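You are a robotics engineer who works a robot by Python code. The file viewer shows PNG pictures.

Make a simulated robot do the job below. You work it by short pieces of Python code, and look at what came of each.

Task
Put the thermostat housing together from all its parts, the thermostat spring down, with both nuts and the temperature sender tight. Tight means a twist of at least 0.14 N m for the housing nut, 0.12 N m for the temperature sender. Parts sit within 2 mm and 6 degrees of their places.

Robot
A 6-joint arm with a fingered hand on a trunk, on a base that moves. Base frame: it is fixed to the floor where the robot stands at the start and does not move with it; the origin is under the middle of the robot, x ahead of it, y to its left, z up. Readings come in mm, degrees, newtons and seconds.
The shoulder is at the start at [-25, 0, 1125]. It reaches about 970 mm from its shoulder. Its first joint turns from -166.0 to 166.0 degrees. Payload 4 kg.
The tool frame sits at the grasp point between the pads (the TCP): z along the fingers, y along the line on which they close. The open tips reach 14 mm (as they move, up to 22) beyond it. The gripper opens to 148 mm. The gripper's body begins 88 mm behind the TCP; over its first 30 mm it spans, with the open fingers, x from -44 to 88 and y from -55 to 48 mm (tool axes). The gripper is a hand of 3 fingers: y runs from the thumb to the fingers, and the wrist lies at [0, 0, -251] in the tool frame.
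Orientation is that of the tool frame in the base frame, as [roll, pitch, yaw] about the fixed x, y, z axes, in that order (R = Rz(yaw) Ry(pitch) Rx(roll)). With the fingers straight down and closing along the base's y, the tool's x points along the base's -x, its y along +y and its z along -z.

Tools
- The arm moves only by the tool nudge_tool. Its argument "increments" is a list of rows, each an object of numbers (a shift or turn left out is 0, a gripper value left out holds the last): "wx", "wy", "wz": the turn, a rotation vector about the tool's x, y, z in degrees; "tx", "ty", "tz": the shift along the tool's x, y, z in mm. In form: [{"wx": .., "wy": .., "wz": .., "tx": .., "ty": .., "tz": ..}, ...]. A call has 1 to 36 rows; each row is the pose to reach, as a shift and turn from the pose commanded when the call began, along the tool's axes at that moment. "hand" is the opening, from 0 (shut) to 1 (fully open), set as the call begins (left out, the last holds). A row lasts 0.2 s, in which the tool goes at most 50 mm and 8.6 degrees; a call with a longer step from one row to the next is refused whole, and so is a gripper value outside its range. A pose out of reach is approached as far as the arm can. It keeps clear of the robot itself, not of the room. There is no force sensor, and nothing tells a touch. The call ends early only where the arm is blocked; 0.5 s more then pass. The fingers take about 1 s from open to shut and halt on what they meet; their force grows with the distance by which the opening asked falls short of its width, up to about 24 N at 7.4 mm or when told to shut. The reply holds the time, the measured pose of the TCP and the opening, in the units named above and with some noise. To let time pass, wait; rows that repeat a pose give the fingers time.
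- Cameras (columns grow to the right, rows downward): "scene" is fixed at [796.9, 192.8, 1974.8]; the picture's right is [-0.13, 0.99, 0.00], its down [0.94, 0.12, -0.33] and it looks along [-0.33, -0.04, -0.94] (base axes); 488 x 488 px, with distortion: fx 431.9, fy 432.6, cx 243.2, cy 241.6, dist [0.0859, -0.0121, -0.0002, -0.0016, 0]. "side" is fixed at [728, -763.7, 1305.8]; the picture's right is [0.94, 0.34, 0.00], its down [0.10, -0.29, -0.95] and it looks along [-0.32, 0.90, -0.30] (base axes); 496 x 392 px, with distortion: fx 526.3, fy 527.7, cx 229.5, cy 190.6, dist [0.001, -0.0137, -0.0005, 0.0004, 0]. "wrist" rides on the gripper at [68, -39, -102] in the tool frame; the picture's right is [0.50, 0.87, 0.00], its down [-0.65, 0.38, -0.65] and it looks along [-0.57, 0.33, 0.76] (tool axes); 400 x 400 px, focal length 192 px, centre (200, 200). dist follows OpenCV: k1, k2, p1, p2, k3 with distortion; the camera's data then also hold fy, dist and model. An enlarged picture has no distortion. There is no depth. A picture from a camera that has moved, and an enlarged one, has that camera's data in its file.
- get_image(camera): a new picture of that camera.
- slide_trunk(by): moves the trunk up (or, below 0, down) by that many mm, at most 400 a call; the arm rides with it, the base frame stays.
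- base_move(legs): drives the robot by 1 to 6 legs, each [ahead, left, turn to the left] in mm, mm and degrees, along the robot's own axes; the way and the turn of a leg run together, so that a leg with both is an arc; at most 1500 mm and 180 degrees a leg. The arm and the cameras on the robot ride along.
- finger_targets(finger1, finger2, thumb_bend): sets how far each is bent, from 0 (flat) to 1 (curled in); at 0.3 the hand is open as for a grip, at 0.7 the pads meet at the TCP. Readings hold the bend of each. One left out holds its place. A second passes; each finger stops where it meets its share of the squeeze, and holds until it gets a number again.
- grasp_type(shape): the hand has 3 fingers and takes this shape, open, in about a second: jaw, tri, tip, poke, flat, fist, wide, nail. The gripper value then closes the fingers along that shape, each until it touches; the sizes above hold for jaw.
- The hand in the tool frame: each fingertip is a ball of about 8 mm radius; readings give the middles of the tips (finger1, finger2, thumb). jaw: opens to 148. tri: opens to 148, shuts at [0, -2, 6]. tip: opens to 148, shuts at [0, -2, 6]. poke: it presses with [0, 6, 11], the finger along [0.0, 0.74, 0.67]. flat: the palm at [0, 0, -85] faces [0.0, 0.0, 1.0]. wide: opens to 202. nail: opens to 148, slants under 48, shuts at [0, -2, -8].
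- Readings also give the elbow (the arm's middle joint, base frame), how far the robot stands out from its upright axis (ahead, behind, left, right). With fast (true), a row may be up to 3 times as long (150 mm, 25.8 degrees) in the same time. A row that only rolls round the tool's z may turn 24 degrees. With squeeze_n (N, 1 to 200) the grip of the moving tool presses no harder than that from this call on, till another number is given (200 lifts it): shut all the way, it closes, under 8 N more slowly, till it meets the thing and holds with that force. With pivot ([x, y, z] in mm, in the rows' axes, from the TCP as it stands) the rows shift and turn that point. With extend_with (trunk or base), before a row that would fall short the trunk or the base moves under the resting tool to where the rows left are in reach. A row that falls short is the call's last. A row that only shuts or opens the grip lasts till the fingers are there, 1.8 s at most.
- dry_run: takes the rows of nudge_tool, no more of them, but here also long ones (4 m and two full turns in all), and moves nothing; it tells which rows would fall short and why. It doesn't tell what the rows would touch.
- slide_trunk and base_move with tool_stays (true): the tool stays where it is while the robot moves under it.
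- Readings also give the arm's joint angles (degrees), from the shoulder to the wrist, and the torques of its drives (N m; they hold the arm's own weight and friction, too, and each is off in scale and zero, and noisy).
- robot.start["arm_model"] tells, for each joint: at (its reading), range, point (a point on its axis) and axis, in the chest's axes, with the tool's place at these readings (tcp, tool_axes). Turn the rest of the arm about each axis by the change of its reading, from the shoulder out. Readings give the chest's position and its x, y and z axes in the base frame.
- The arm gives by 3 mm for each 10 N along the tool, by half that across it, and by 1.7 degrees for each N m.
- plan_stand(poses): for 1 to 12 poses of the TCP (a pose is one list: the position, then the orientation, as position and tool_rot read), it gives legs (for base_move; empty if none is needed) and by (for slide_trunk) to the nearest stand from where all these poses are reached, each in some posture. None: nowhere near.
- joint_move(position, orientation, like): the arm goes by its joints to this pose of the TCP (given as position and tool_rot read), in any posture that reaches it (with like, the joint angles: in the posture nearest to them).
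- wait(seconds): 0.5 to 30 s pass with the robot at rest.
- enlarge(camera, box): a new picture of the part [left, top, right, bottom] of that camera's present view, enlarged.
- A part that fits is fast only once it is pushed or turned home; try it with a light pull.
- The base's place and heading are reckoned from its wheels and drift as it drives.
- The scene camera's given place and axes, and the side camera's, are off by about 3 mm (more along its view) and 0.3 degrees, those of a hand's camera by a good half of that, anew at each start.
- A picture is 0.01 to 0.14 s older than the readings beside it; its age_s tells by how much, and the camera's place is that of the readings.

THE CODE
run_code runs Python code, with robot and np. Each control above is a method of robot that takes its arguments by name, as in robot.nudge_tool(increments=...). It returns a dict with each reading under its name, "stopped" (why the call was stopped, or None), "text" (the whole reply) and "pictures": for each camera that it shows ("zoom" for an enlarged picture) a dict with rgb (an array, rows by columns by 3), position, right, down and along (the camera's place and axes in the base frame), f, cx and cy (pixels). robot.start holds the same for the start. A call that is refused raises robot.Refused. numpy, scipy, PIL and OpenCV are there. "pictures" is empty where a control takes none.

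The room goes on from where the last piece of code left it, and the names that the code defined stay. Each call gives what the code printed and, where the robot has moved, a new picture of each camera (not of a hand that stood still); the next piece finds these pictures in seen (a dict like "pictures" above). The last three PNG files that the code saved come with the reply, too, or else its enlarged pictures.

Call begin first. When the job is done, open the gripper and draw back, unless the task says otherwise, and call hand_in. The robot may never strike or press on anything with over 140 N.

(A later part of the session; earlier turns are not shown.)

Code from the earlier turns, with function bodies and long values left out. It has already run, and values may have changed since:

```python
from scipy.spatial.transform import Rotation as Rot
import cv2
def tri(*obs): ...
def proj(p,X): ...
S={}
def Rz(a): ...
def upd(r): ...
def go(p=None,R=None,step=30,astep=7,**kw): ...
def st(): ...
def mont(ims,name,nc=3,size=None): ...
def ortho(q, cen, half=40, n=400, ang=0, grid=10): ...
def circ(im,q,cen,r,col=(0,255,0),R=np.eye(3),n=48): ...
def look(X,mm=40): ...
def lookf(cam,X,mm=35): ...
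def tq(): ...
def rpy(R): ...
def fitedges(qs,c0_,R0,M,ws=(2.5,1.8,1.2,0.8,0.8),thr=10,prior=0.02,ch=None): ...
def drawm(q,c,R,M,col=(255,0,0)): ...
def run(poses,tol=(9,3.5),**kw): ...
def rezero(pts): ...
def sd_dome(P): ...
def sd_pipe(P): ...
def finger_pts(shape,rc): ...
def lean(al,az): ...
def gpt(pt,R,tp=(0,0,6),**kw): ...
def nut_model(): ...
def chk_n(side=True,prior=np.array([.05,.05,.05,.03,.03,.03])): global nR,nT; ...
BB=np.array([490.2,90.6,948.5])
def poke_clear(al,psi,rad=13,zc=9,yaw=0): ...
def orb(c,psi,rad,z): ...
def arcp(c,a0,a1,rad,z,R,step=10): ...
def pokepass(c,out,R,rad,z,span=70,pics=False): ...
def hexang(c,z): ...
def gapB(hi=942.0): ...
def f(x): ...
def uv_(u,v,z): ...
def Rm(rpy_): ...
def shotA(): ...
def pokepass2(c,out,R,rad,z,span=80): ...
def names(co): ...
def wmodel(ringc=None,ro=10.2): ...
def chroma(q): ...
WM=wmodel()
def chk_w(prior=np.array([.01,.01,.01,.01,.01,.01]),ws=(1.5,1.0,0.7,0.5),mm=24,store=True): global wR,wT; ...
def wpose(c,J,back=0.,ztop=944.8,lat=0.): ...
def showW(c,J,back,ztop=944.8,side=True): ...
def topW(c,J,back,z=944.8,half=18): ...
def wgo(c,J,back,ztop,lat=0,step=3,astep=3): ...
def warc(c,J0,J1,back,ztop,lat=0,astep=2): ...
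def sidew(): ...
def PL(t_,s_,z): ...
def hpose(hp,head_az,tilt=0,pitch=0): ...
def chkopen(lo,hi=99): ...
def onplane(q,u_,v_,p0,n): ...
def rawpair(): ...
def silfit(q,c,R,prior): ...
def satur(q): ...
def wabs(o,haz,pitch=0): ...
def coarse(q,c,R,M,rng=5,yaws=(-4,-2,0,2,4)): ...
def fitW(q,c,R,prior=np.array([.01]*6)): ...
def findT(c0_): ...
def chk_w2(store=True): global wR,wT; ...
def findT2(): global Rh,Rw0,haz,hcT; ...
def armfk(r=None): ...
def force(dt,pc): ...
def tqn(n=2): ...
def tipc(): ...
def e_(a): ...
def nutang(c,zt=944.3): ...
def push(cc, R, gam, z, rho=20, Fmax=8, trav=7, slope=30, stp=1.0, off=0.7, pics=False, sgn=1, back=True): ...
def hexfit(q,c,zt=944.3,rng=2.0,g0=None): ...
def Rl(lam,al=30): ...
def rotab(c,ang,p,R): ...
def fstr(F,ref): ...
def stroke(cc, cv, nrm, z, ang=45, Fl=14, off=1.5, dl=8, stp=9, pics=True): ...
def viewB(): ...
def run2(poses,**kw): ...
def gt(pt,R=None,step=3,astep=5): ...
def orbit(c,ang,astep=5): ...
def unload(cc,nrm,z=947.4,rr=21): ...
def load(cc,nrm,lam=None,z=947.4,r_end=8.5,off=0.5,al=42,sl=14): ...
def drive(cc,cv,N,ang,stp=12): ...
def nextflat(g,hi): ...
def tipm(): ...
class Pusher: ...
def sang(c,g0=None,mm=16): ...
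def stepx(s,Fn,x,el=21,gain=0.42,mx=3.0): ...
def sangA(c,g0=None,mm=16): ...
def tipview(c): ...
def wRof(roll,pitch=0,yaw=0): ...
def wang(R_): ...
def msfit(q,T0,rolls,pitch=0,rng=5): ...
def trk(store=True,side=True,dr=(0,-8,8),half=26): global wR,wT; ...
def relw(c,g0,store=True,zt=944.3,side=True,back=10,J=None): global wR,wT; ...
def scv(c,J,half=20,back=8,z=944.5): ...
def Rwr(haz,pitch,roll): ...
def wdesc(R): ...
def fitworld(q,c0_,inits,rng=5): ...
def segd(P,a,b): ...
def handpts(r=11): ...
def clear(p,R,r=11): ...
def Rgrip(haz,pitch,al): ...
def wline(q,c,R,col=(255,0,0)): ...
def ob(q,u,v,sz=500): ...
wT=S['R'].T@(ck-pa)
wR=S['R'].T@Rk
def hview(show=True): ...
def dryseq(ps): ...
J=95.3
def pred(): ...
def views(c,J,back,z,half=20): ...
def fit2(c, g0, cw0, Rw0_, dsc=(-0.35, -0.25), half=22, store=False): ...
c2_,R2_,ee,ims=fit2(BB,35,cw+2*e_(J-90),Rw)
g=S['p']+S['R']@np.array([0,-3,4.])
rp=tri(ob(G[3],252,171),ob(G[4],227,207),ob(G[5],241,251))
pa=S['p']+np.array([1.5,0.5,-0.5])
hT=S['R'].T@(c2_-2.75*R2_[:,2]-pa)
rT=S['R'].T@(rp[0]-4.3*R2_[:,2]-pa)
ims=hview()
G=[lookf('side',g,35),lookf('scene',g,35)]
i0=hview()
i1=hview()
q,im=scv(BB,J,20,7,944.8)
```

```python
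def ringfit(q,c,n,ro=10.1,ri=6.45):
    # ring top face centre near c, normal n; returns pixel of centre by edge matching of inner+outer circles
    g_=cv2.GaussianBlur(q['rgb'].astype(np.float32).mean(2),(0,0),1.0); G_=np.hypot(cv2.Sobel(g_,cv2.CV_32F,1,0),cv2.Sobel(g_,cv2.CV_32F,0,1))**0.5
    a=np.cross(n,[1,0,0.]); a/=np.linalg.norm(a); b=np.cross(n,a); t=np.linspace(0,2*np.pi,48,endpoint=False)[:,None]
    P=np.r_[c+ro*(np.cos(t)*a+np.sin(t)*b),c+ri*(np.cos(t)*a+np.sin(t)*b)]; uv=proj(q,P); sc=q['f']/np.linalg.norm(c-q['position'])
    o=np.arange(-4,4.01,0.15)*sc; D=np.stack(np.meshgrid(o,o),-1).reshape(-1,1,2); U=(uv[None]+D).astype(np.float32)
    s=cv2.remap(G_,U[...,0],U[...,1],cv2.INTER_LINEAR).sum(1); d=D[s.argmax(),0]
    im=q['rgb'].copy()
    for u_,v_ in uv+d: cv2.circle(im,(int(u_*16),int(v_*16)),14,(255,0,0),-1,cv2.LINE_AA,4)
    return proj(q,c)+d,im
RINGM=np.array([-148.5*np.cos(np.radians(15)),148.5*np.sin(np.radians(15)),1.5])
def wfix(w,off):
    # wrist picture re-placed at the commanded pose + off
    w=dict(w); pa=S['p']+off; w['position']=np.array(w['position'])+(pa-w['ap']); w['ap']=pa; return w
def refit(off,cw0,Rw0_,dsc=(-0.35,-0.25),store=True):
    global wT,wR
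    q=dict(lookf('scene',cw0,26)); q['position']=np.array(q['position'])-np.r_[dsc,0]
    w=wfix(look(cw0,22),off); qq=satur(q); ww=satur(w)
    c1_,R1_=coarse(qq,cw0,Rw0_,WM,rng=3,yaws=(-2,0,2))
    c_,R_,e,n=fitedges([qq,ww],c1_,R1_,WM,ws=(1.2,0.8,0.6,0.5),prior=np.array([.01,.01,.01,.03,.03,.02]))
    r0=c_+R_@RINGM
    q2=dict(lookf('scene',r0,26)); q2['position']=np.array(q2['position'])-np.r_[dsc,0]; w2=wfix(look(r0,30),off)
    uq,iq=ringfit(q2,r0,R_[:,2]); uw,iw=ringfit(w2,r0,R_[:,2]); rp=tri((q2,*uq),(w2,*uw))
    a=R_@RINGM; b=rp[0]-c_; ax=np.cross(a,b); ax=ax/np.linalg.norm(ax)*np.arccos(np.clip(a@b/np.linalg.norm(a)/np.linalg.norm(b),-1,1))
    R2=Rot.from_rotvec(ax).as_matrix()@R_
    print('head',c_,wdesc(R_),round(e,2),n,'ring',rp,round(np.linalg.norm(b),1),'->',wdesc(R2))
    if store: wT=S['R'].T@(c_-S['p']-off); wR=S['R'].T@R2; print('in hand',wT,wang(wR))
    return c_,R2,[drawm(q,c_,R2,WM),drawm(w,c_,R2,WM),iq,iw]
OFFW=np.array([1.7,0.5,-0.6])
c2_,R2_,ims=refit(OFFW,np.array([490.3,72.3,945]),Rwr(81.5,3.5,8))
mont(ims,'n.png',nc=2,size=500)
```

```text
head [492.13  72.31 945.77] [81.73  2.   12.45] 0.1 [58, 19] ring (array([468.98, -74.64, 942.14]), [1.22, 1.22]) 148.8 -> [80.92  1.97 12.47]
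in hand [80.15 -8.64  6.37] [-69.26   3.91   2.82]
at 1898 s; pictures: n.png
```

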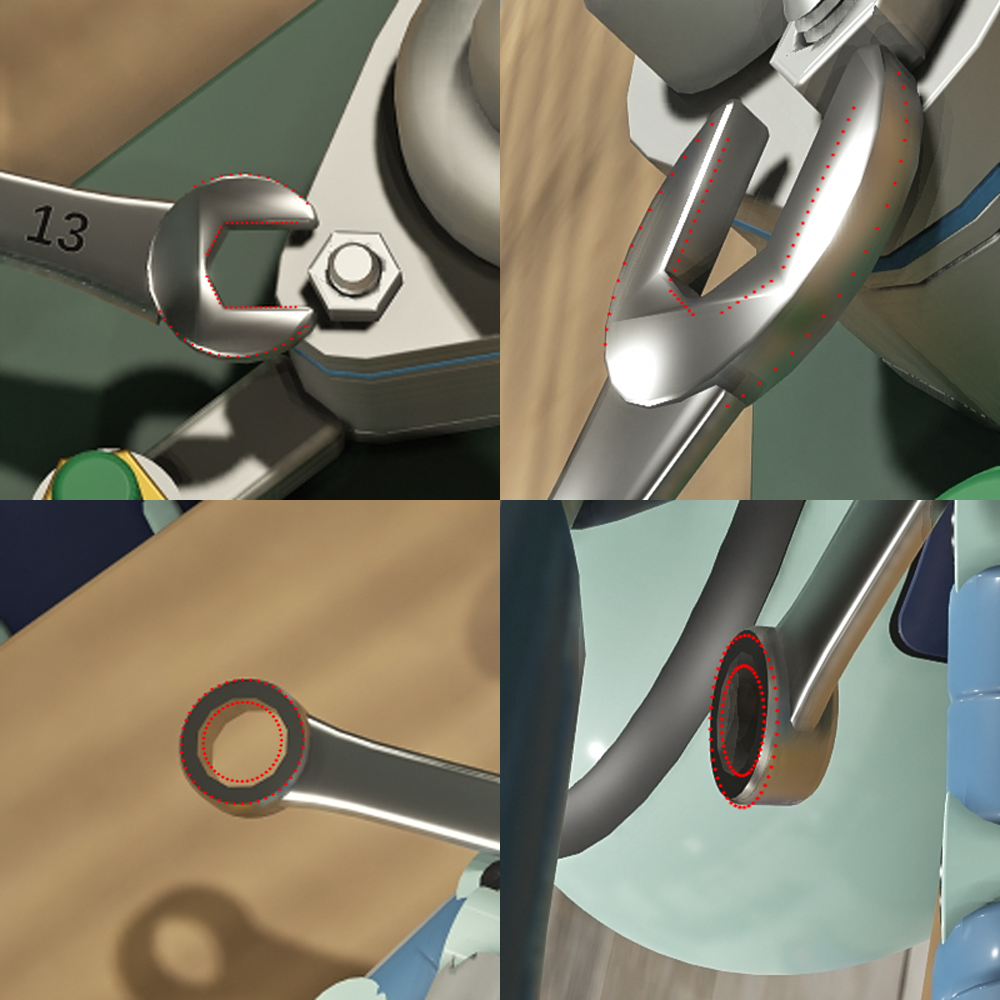

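```python
def refit(off,cw0,Rw0_,dsc=(-0.35,-0.25),store=True,dzs=(-1.5,-0.7,0,0.7,1.5,2.3),ring=True):
    global wT,wR
    q=dict(lookf('scene',cw0,26)); q['position']=np.array(q['position'])-np.r_[dsc,0]
    w=wfix(look(cw0,22),off); qq=satur(q); ww=satur(w)
    c1_,R1_=coarse(qq,cw0,Rw0_,WM,rng=3,yaws=(-2,0,2)); ray=np.array(q['position'])-c1_; ray/=ray[2]
    res=[]
    for dz in dzs:
        c_,R_,e,n=fitedges([qq,ww],c1_+dz*ray,R1_,WM,ws=(1.0,0.7,0.5,0.4),prior=np.array([.01,.01,.01,.03,.03,.02])); res.append((sum(n)-100*e,c_,R_,e,n))
    res.sort(key=lambda x:-x[0]); _,c_,R_,e,n=res[0]; R2=R_; ims=[]
    print('head',c_,wdesc(R_),round(e,2),n,'2nd',res[1][1],wdesc(res[1][2]),res[1][4])
    if ring:
        r0=c_+R_@RINGM
        q2=dict(lookf('scene',r0,26)); q2['position']=np.array(q2['position'])-np.r_[dsc,0]; w2=wfix(look(r0,30),off)
        uq,iq=ringfit(q2,r0,R_[:,2],10.1,7.0); uw,iw=ringfit(w2,r0,R_[:,2],10.1,7.0); rp=tri((q2,*uq),(w2,*uw))
        a=R_@RINGM; b=rp[0]-c_; ax=np.cross(a,b); ax=ax/np.linalg.norm(ax)*np.arccos(np.clip(a@b/np.linalg.norm(a)/np.linalg.norm(b),-1,1))
        R2=Rot.from_rotvec(ax).as_matrix()@R_; ims=[iq,iw]
        print('ring',rp,round(np.linalg.norm(b),1),'->',wdesc(R2))
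    if store: wT=S['R'].T@(c_-S['p']-off); wR=S['R'].T@R2; print('in hand',wT,wang(wR))
    return c_,R2,[drawm(q,c_,R2,WM),drawm(w,c_,R2,WM)]+ims
c2_,R2_,ims=refit(OFFW,np.array([492.2,72.3,946.5]),Rwr(81.5,2.5,8))
mont(ims,'n.png',nc=2,size=500)
```

```text
head [492.67  72.63 947.7 ] [81.38  2.98  5.61] 0.07 [61, 58] 2nd [492.67  72.62 947.7 ] [81.35  2.99  5.61] [60, 58]
ring (array([468.97, -74.25, 943.12]), [1.59, 1.59]) 148.9 -> [80.78  2.34  5.63]
in hand [ 80.58 -10.49   5.65] [-76.08   3.71   3.17]
at 1898 s; pictures: n.png
```

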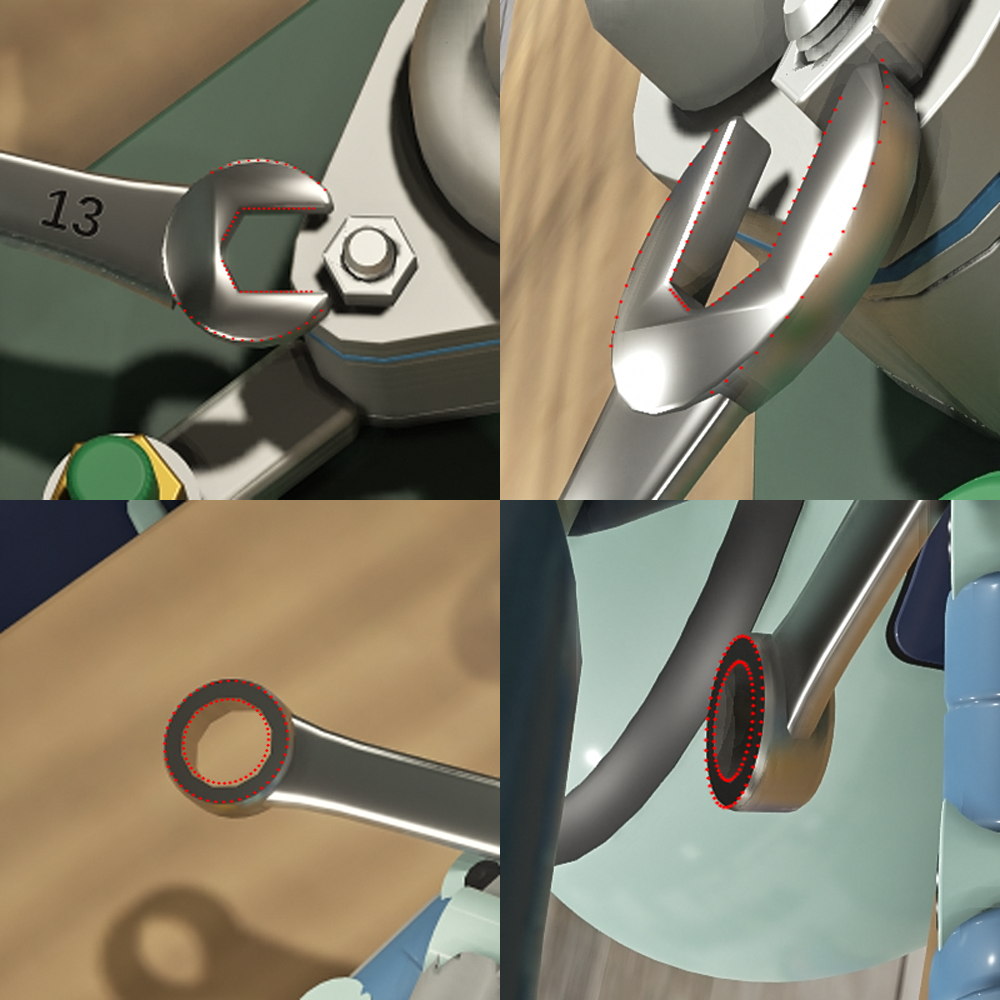

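```python
def drawnut(im,q,c,ga,col=(0,255,0)):
    for z in (944.3,937.8):
        for k in range(6):
            for t in np.linspace(0,1,8):
                P=np.r_[c[:2],z]+7.5*(e_(ga+60*k)*(1-t)+t*e_(ga+60*k+60)); u_,v_=proj(q,P); cv2.circle(im,(int(u_*16),int(v_*16)),12,col,-1,cv2.LINE_AA,4)
    circ(im,q,np.r_[c[:2],948.55],3.0); return im
J=95.3
wgo(BB,J,15.5,946.2,step=2,astep=2)
cw,Rw=pred(); c2_,R2_,ims=refit(OFFW,cw,Rw,store=False,ring=False)
w=wfix(look(np.r_[BB[:2],943]-5*e_(J),20),OFFW); iw=drawnut(drawm(w,c2_,R2_,WM),w,BB,35)
q,im=scv(BB,J,20,7,c2_[2]); print(R2_.T@(np.r_[BB[:2],944.3]-c2_)); hview()
mont([im,iw],'n.png',nc=2,size=720); st()
```

```text
head [490.73  72.87 947.52] [79.88  1.3  -1.02] 0.07 [60, 59] 2nd [490.71  72.87 947.5 ] [79.71  1.41 -0.99] [61, 57]
[17.65 -0.9  -3.54]
t 1900 0.0 [[5.5, 0.1, 6.8], [-1.2, 1.0, 5.2], [-0.7, -8.2, 4.1]]
pos [479.   -8.2 939.2] err [ 0.68  0.5  -1.86] rerr [-0.06  0.22 -0.04] phi -23.4 open 0.0 tips [[5.5, 0.1, 6.8], [-1.2, 1.0, 5.2], [-0.7, -8.2, 4.1]] q [31.9, 48.9, 0.0, 103.1, 26.8, 97.4, 8.4]
at 1900 s; pictures: scene, wrist, side, n.png
```

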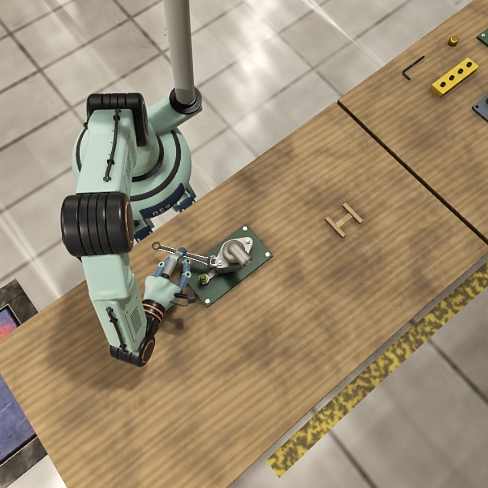

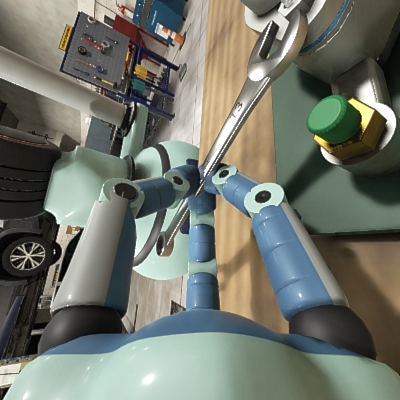

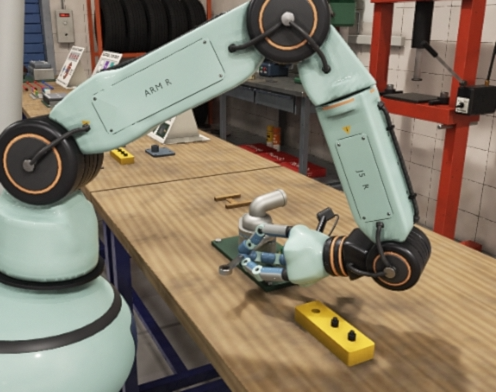

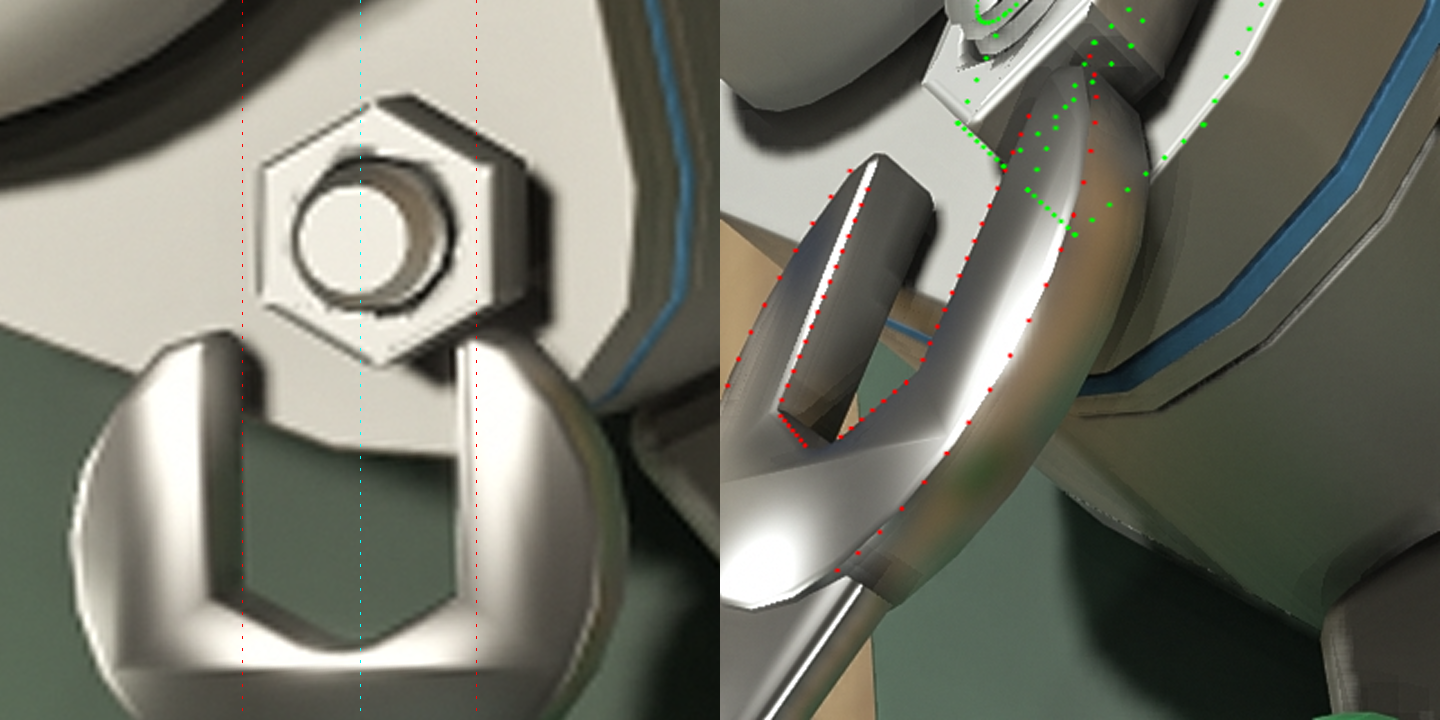

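```python
go(S['p']+2.2*e_(J-90)+0.3*e_(J),S['R'],step=1.5)
q,im=scv(BB,J,20,7,944.5); ims=hview()
mont([im,ims[0]],'n.png',nc=2,size=720); st()
```

```text
t 1900 0.0 [[5.5, 0.1, 6.8], [-1.2, 1.0, 5.2], [-0.7, -8.2, 4.1]]
pos [481.7  -7.6 940.6] err [ 1.22  0.6  -0.46] rerr [-0.06  0.22 -0.04] phi -23.4 open 0.0 tips [[5.5, 0.1, 6.8], [-1.2, 1.0, 5.2], [-0.7, -8.2, 4.1]] q [31.9, 48.9, 0.0, 102.7, 26.7, 97.6, 8.5]
at 1900 s; pictures: scene, wrist, side, n.png
```

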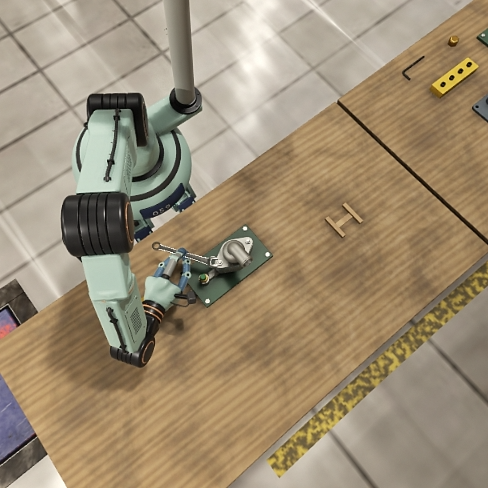

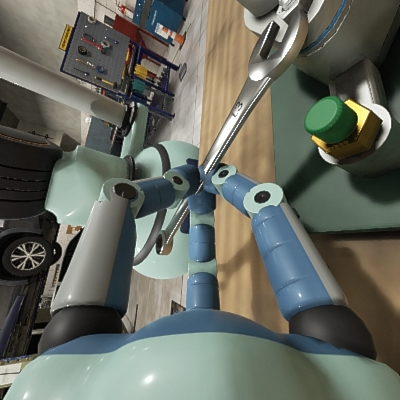

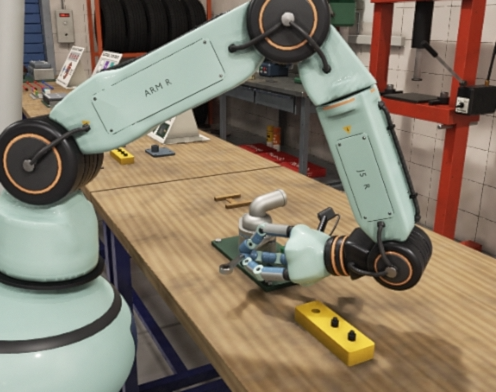

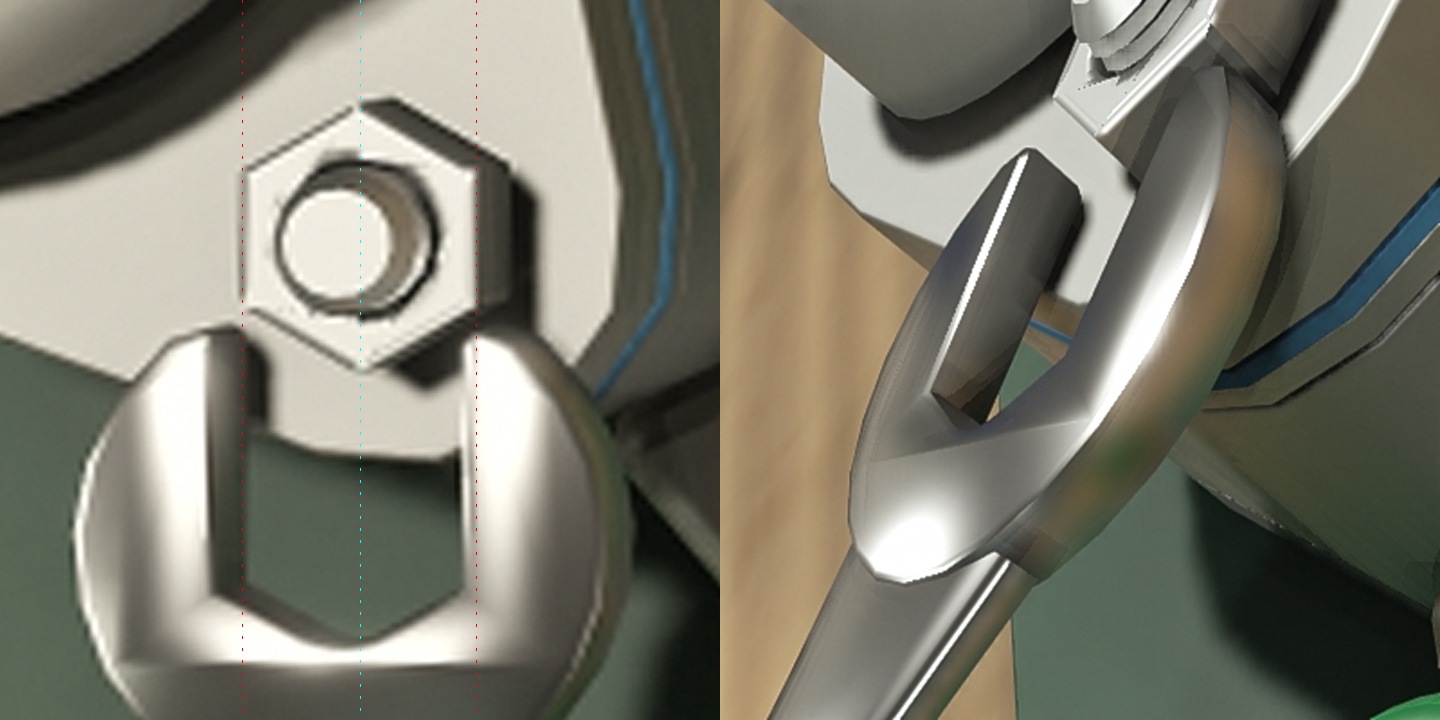

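```python
def turnabout(pt,axis,deg):
    Q=Rot.from_rotvec(np.radians(deg)*np.array(axis)).as_matrix(); return pt+Q@(S['p']-pt),Q@S['R']
hc_=S['p']+S['R']@wT-[0,0,2.8]
p,R=turnabout(hc_,e_(J-15),2.0)
go(p+1.3*e_(J-90)+[0,0,0.3],R,step=1.5)
q,im=scv(BB,J,20,7,944.5); ims=hview()
mont([im,ims[0]],'n.png',nc=2,size=720); st()
```

```text
t 1901 0.0 [[5.5, 0.1, 6.8], [-1.2, 1.0, 5.2], [-0.7, -8.2, 4.1]]
pos [483.1  -9.1 940.4] err [ 1.42 -1.04 -0.9 ] rerr [-0.11 -0.18 -0.11] phi -25.2 open 0.0 tips [[5.5, 0.1, 6.8], [-1.2, 1.0, 5.2], [-0.7, -8.2, 4.1]] q [31.9, 50.0, 0.0, 101.8, 26.8, 99.1, 8.6]
at 1901 s; pictures: scene, wrist, side, n.png
```

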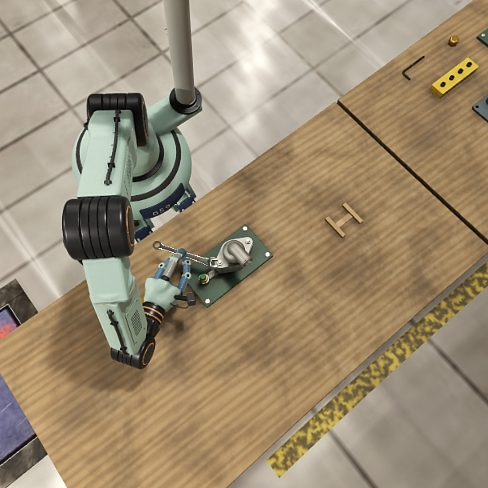

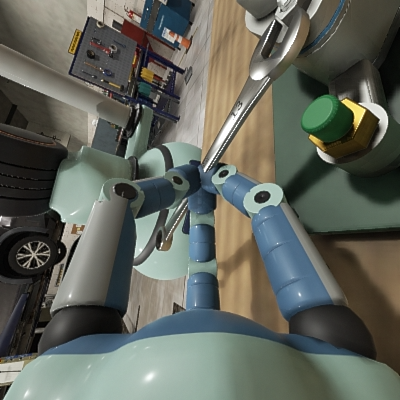

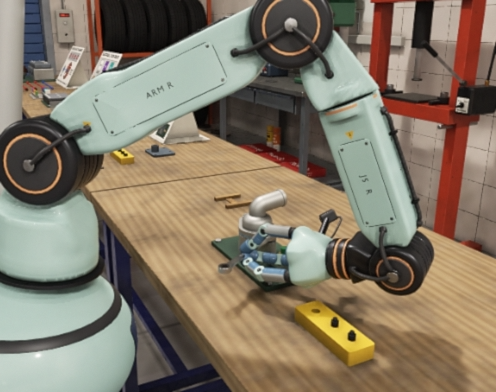

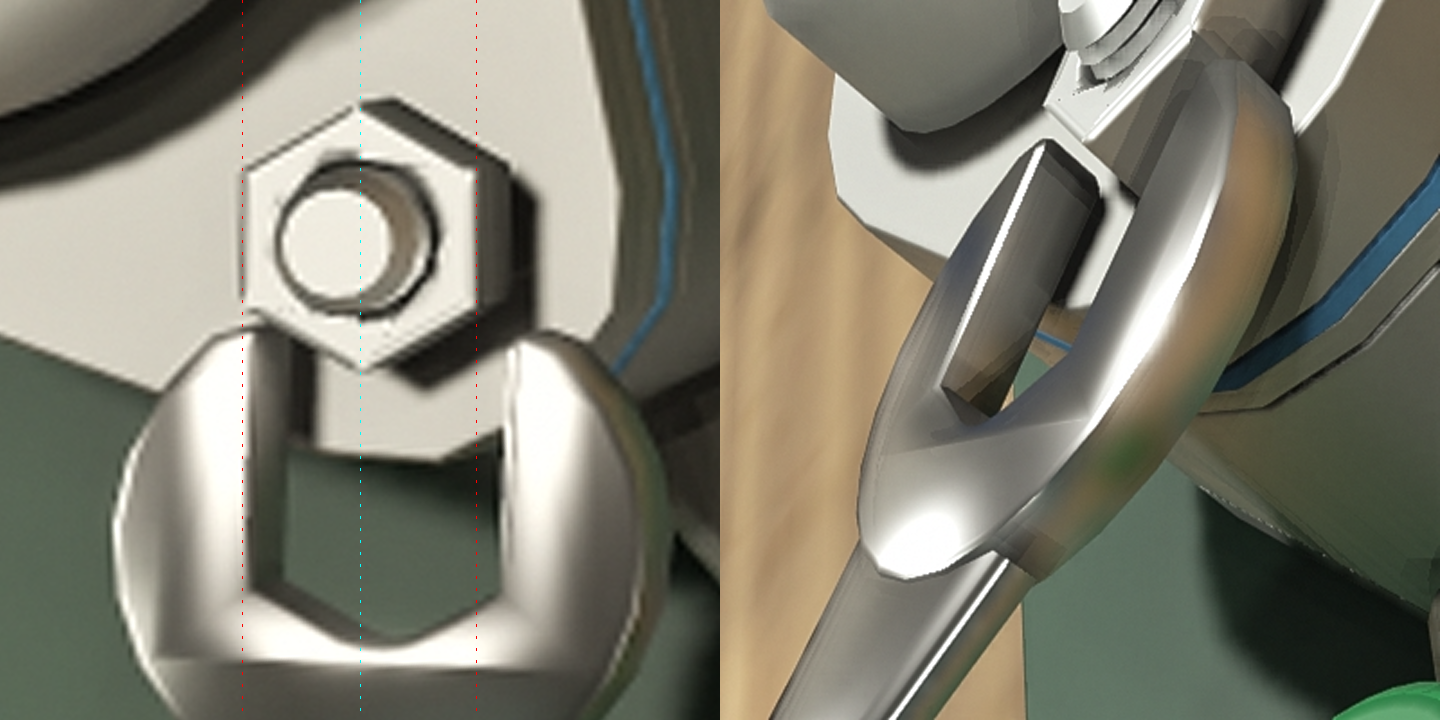

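```python
def mtop(c,Jn,guess,dsc,z=944.6,half=20,rng=3,Jg=None):
    # head x,y,yaw in the overhead view, on the plane of the nut's top
    g0=np.r_[guess[:2],z]; q=dict(lookf('scene',np.r_[(g0[:2]+c[:2])/2,z],half*1.25)); q['position']=np.array(q['position'])-np.r_[dsc,0]
    qq=satur(q); c1_,R1_=coarse(qq,g0,Rz(Jn if Jg is None else Jg),WM,rng=rng,yaws=(-3,0,3))
    c_,R_,e,n=fitedges([qq],c1_,R1_,WM,ws=(0.9,0.6,0.5),prior=np.array([.01,.01,5,1,1,.01]))
    ee=R_.T@(np.r_[c[:2],z]-c_); Jw=rpy(R_)[2]; tip=Rz(Jn).T@(c_+12.5*R_[:,0]-np.r_[c[:2],z])
    o=dict(c=c_,J=Jw,back=ee[0]-3,lat=ee[1],tiplat=tip[1],dJ=(Jw-Jn+180)%360-180,n=n[0])
    print('t %.1f back %.2f nut-left %.2f tip-left %.2f dJ %.1f n %d e %.2f'%(S['r']['time_s'],o['back'],o['lat'],o['tiplat'],o['dJ'],n[0],e),'open',S['r']['opening'])
    q2=dict(q); q2['rgb']=drawm(q,c_,R_,WM); o['im']=ortho(q2,np.r_[c[:2],z]-5*e_(Jn),half,500,Jn-90,0); o['q']=q; return o
dB=(-0.03,-0.41)
m=mtop(BB,J,BB-17*e_(J),dB); ims=[m['im']]
for it in range(4):
    if abs(m['tiplat'])<0.35: break
    go(S['p']+0.65*m['tiplat']*e_(J-90),S['R'],step=1.5)
    m=mtop(BB,J,m['c'],dB); ims.append(m['im'])
mont(ims,'n.png',nc=3)
```

```text
t 1900.7 back 14.34 nut-left 0.70 tip-left -0.77 dJ 0.8 n 74 e 0.10 open 0.0
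t 1901.0 back 13.75 nut-left -1.05 tip-left 0.91 dJ 1.8 n 70 e 0.13 open 0.0
t 1901.3 back 13.22 nut-left -1.61 tip-left 1.44 dJ 2.6 n 68 e 0.12 open 0.0
t 1901.7 back 12.98 nut-left -0.62 tip-left 0.55 dJ 1.1 n 73 e 0.10 open 0.0
t 1902.0 back 12.93 nut-left -0.59 tip-left 0.53 dJ 0.8 n 73 e 0.10 open 0.0
at 1902 s; pictures: scene, wrist, side, n.png
```

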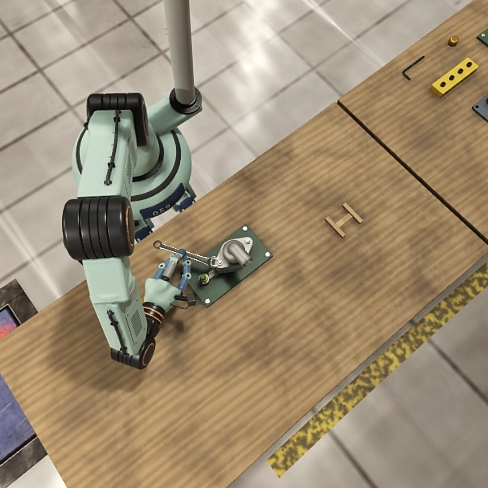

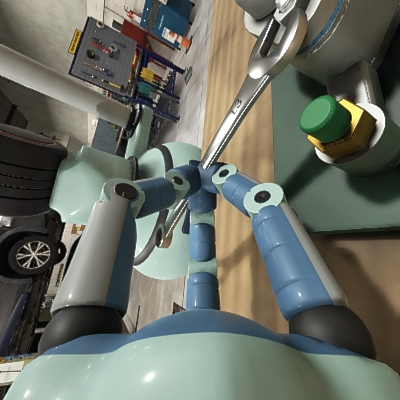

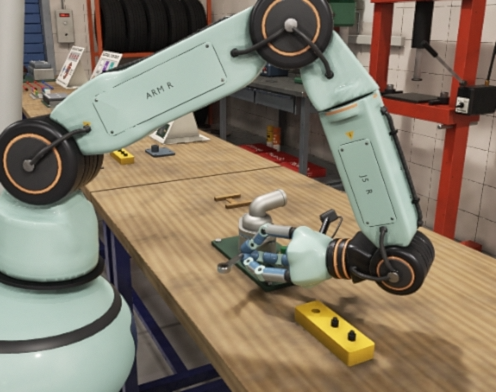

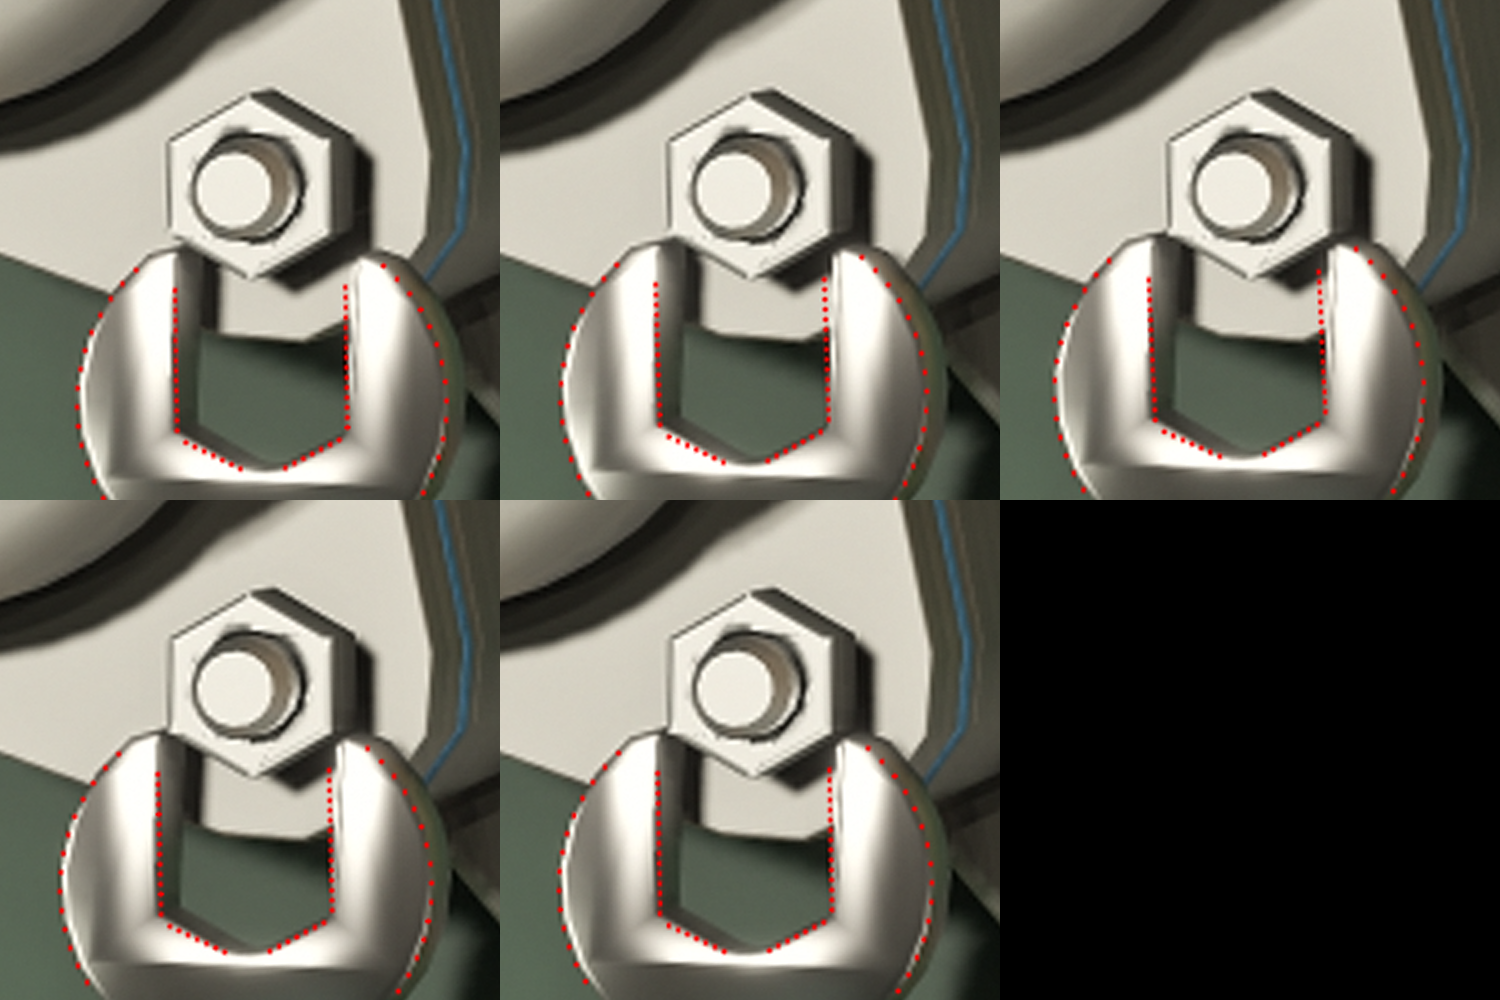

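```python
ims=[]; t0=tq()
for d in (2.5,4,5.5):
    b0=m['back']
    go(S['p']+d*e_(J),S['R'],step=1.5)
    m=mtop(BB,J,m['c']+0.7*d*e_(J),dB); ims.append(m['im']); print(force(tq()-t0,S['pm'])[0])
    if b0-m['back']<0.55*d: print('not following'); break
mont(ims+hview(),'n.png',nc=3,size=500)
```

```text
t 1902.6 back 10.80 nut-left -0.36 tip-left 0.32 dJ 1.1 n 68 e 0.12 open 0.0
[ 0.3  -0.17 -0.02]
t 1903.5 back 6.06 nut-left -0.49 tip-left 0.55 dJ 1.0 n 66 e 0.14 open 0.0
[0.55 0.8  0.29]
t 1904.7 back 1.85 nut-left -0.07 tip-left -0.09 dJ -1.2 n 65 e 0.10 open 0.0
[-0.12  1.3   0.08]
t 1905 0.0 [[5.5, 0.1, 6.8], [-2.2, 0.9, 5.7], [-0.7, -8.2, 4.1]]
at 1905 s; pictures: scene, wrist, side, n.png
```

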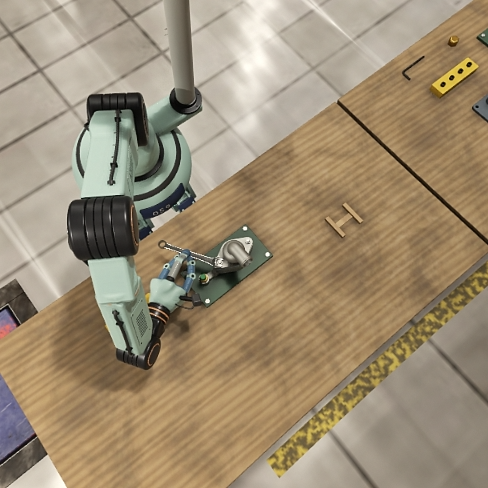

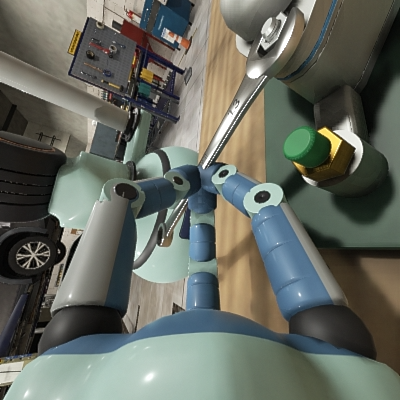

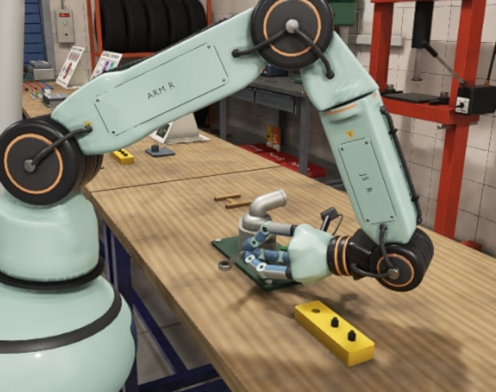

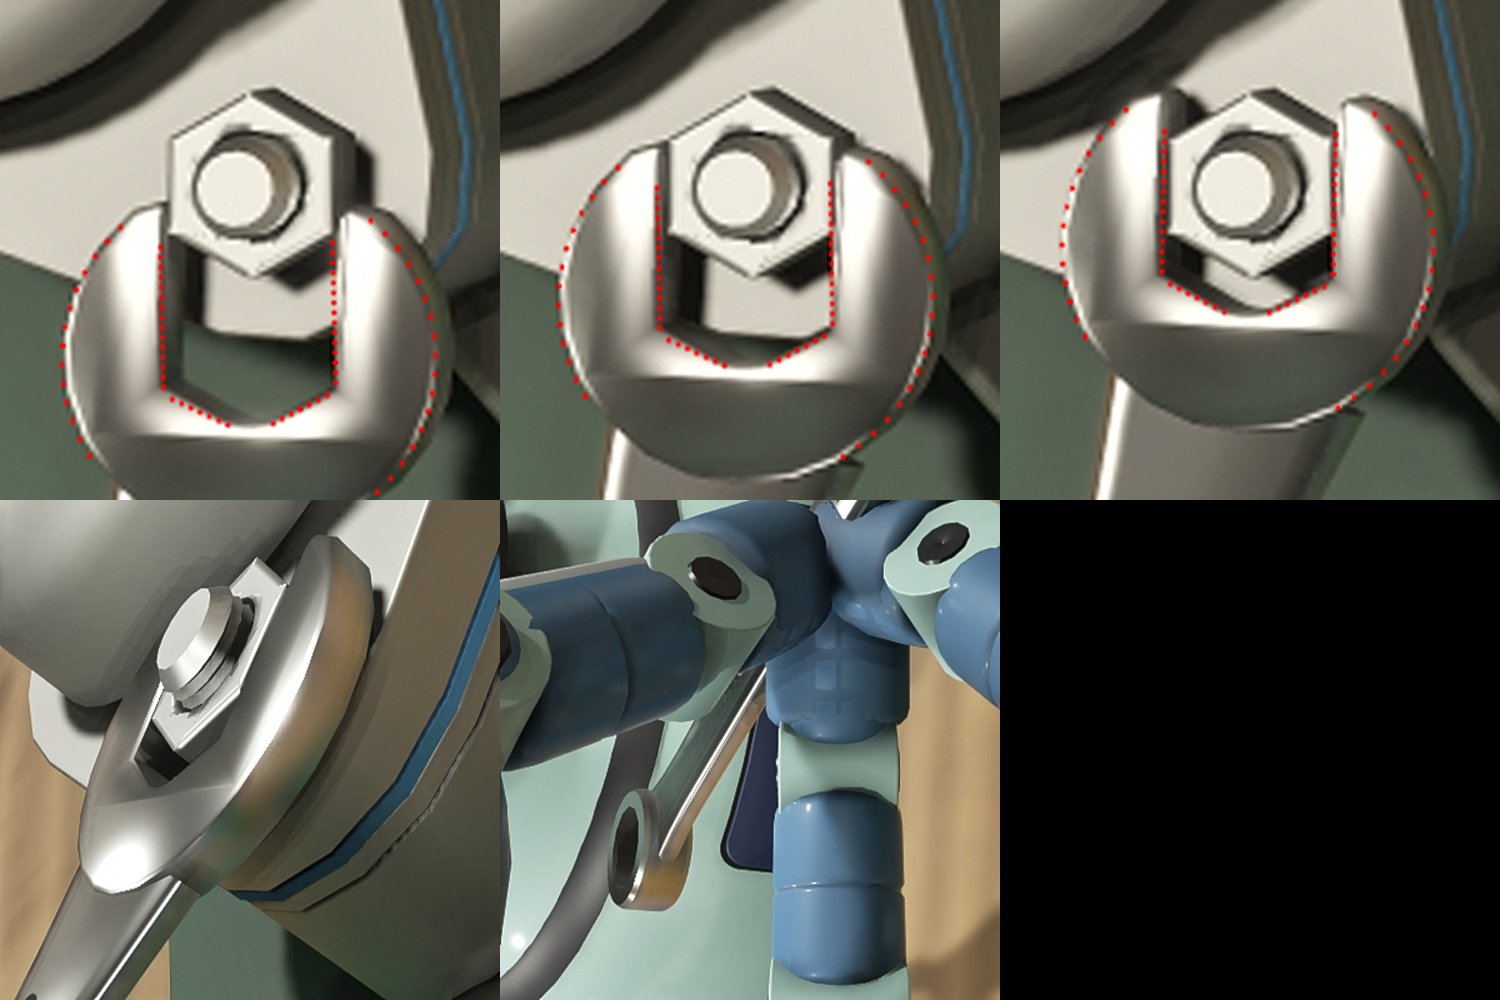

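```python
def gmodel():
    ax,pt,_=armfk(); el,wr=pt[3],pt[5]; hc=wr+128*S['Rm'][:,2]
    Lu=np.linalg.norm(el-pt[1])/1000; Lf=np.linalg.norm(wr-el)/1000
    wh=10.; ww=6.1/Lf-wh; we=18.7/Lu-6.1/Lf; Z=np.array([0,0,1.]); t=np.zeros(7)
    for P,w_,last in ((el,we,3),(wr,ww,5),(hc,wh,7)):
        t[:last]+=(np.cross(ax[:last],(P-pt[:last])/1000)@Z)*w_
    return t
def tres(): return tq()-gmodel()
print(tq(),gmodel())
def twist(c,t0):
    gpnt=S['pm']+S['Rm']@np.array([0,-3,4.]); F,res=force(tres()-t0,gpnt); r=(gpnt-np.r_[c[:2],0])[:2]/1000
    return -(r[0]*F[1]-r[1]*F[0]),F,res
go(S['p']+2.0*e_(J),S['R'],step=2)
ccB=np.r_[BB[:2]-np.array([1.3,0.0]),0]
orbit(ccB,-1.5,astep=1.5); t0=tres(); hand_a=1.5
m=mtop(BB,J,m['c']+2*e_(J),dB); ims=[m['im']]; LOG=[]
for i in range(5):
    orbit(ccB,-2.5,astep=1.3); hand_a+=2.5
    m=mtop(BB,J,m['c'],dB,Jg=m['J']-1.5); T_,F,res=twist(BB,t0); ims.append(m['im']); LOG.append((hand_a,-m['dJ'],T_))
    print('   hand %.1f wrench %.1f T %.2f'%(hand_a,-m['dJ'],T_),F,res.round(2),S['r']['fingertips'])
    if T_>0.35 or hand_a+m['dJ']>9 or m['back']>4: break
mont(ims+hview(),'n.png',nc=4,size=400)
```

```text
[  0.41 -19.71  -0.27  -2.46   0.42   1.19   0.02] [  1.14 -18.34   0.    -1.78   0.15   1.24   0.  ]
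t 1905.8 back 1.61 nut-left -0.31 tip-left 0.24 dJ -0.5 n 66 e 0.16 open 0.0
t 1906.4 back 1.51 nut-left -0.09 tip-left -0.54 dJ -4.5 n 62 e 0.10 open 0.0
   hand 4.0 wrench 4.5 T 0.12 [-1.38  0.22  0.21] [ 0.23 -0.08 -0.07  0.13  0.01 -0.01  0.01] [[5.5, 0.1, 6.8], [-2.2, 0.9, 5.7], [-0.7, -8.2, 4.1]]
t 1907.2 back 1.56 nut-left 0.01 tip-left -0.95 dJ -6.8 n 59 e 0.08 open 0.0
   hand 6.5 wrench 6.8 T 0.14 [-1.77 -0.64  0.19] [ 0.14 -0.03 -0.07  0.08  0.01 -0.    0.  ] [[5.5, 0.1, 6.8], [-2.2, 0.9, 5.7], [-0.7, -8.2, 4.1]]
t 1908.1 back 1.54 nut-left 0.01 tip-left -1.34 dJ -9.6 n 64 e 0.09 open 0.0
   hand 9.0 wrench 9.6 T 0.09 [-0.87  0.61  0.12] [ 0.07  0.8  -0.01 -0.15  0.01  0.02 -0.04] [[5.5, 0.1, 6.8], [-2.2, 0.9, 5.7], [-0.7, -8.2, 4.1]]
t 1908.7 back 1.54 nut-left 0.06 tip-left -1.74 dJ -12.2 n 58 e 0.07 open 0.0
   hand 11.5 wrench 12.2 T 0.10 [-1.01  0.69  0.22] [ 0.11 -0.01  0.07  0.06  0.01 -0.   -0.  ] [[5.5, 0.1, 6.8], [-2.2, 0.9, 5.7], [-0.7, -8.2, 4.1]]
t 1909.3 back 1.49 nut-left 0.01 tip-left -2.09 dJ -15.1 n 65 e 0.09 open 0.0
   hand 14.0 wrench 15.1 T 0.11 [-0.91  1.2  -0.06] [ 0.19  0.13 -0.14  0.08  0.01  0.   -0.01] [[5.5, 0.1, 6.8], [-2.2, 0.9, 5.7], [-0.7, -8.2, 4.1]]
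t 1909 0.0 [[5.5, 0.1, 6.8], [-2.2, 0.9, 5.7], [-0.7, -8.2, 4.1]]
at 1909 s; pictures: scene, wrist, side, n.png
```

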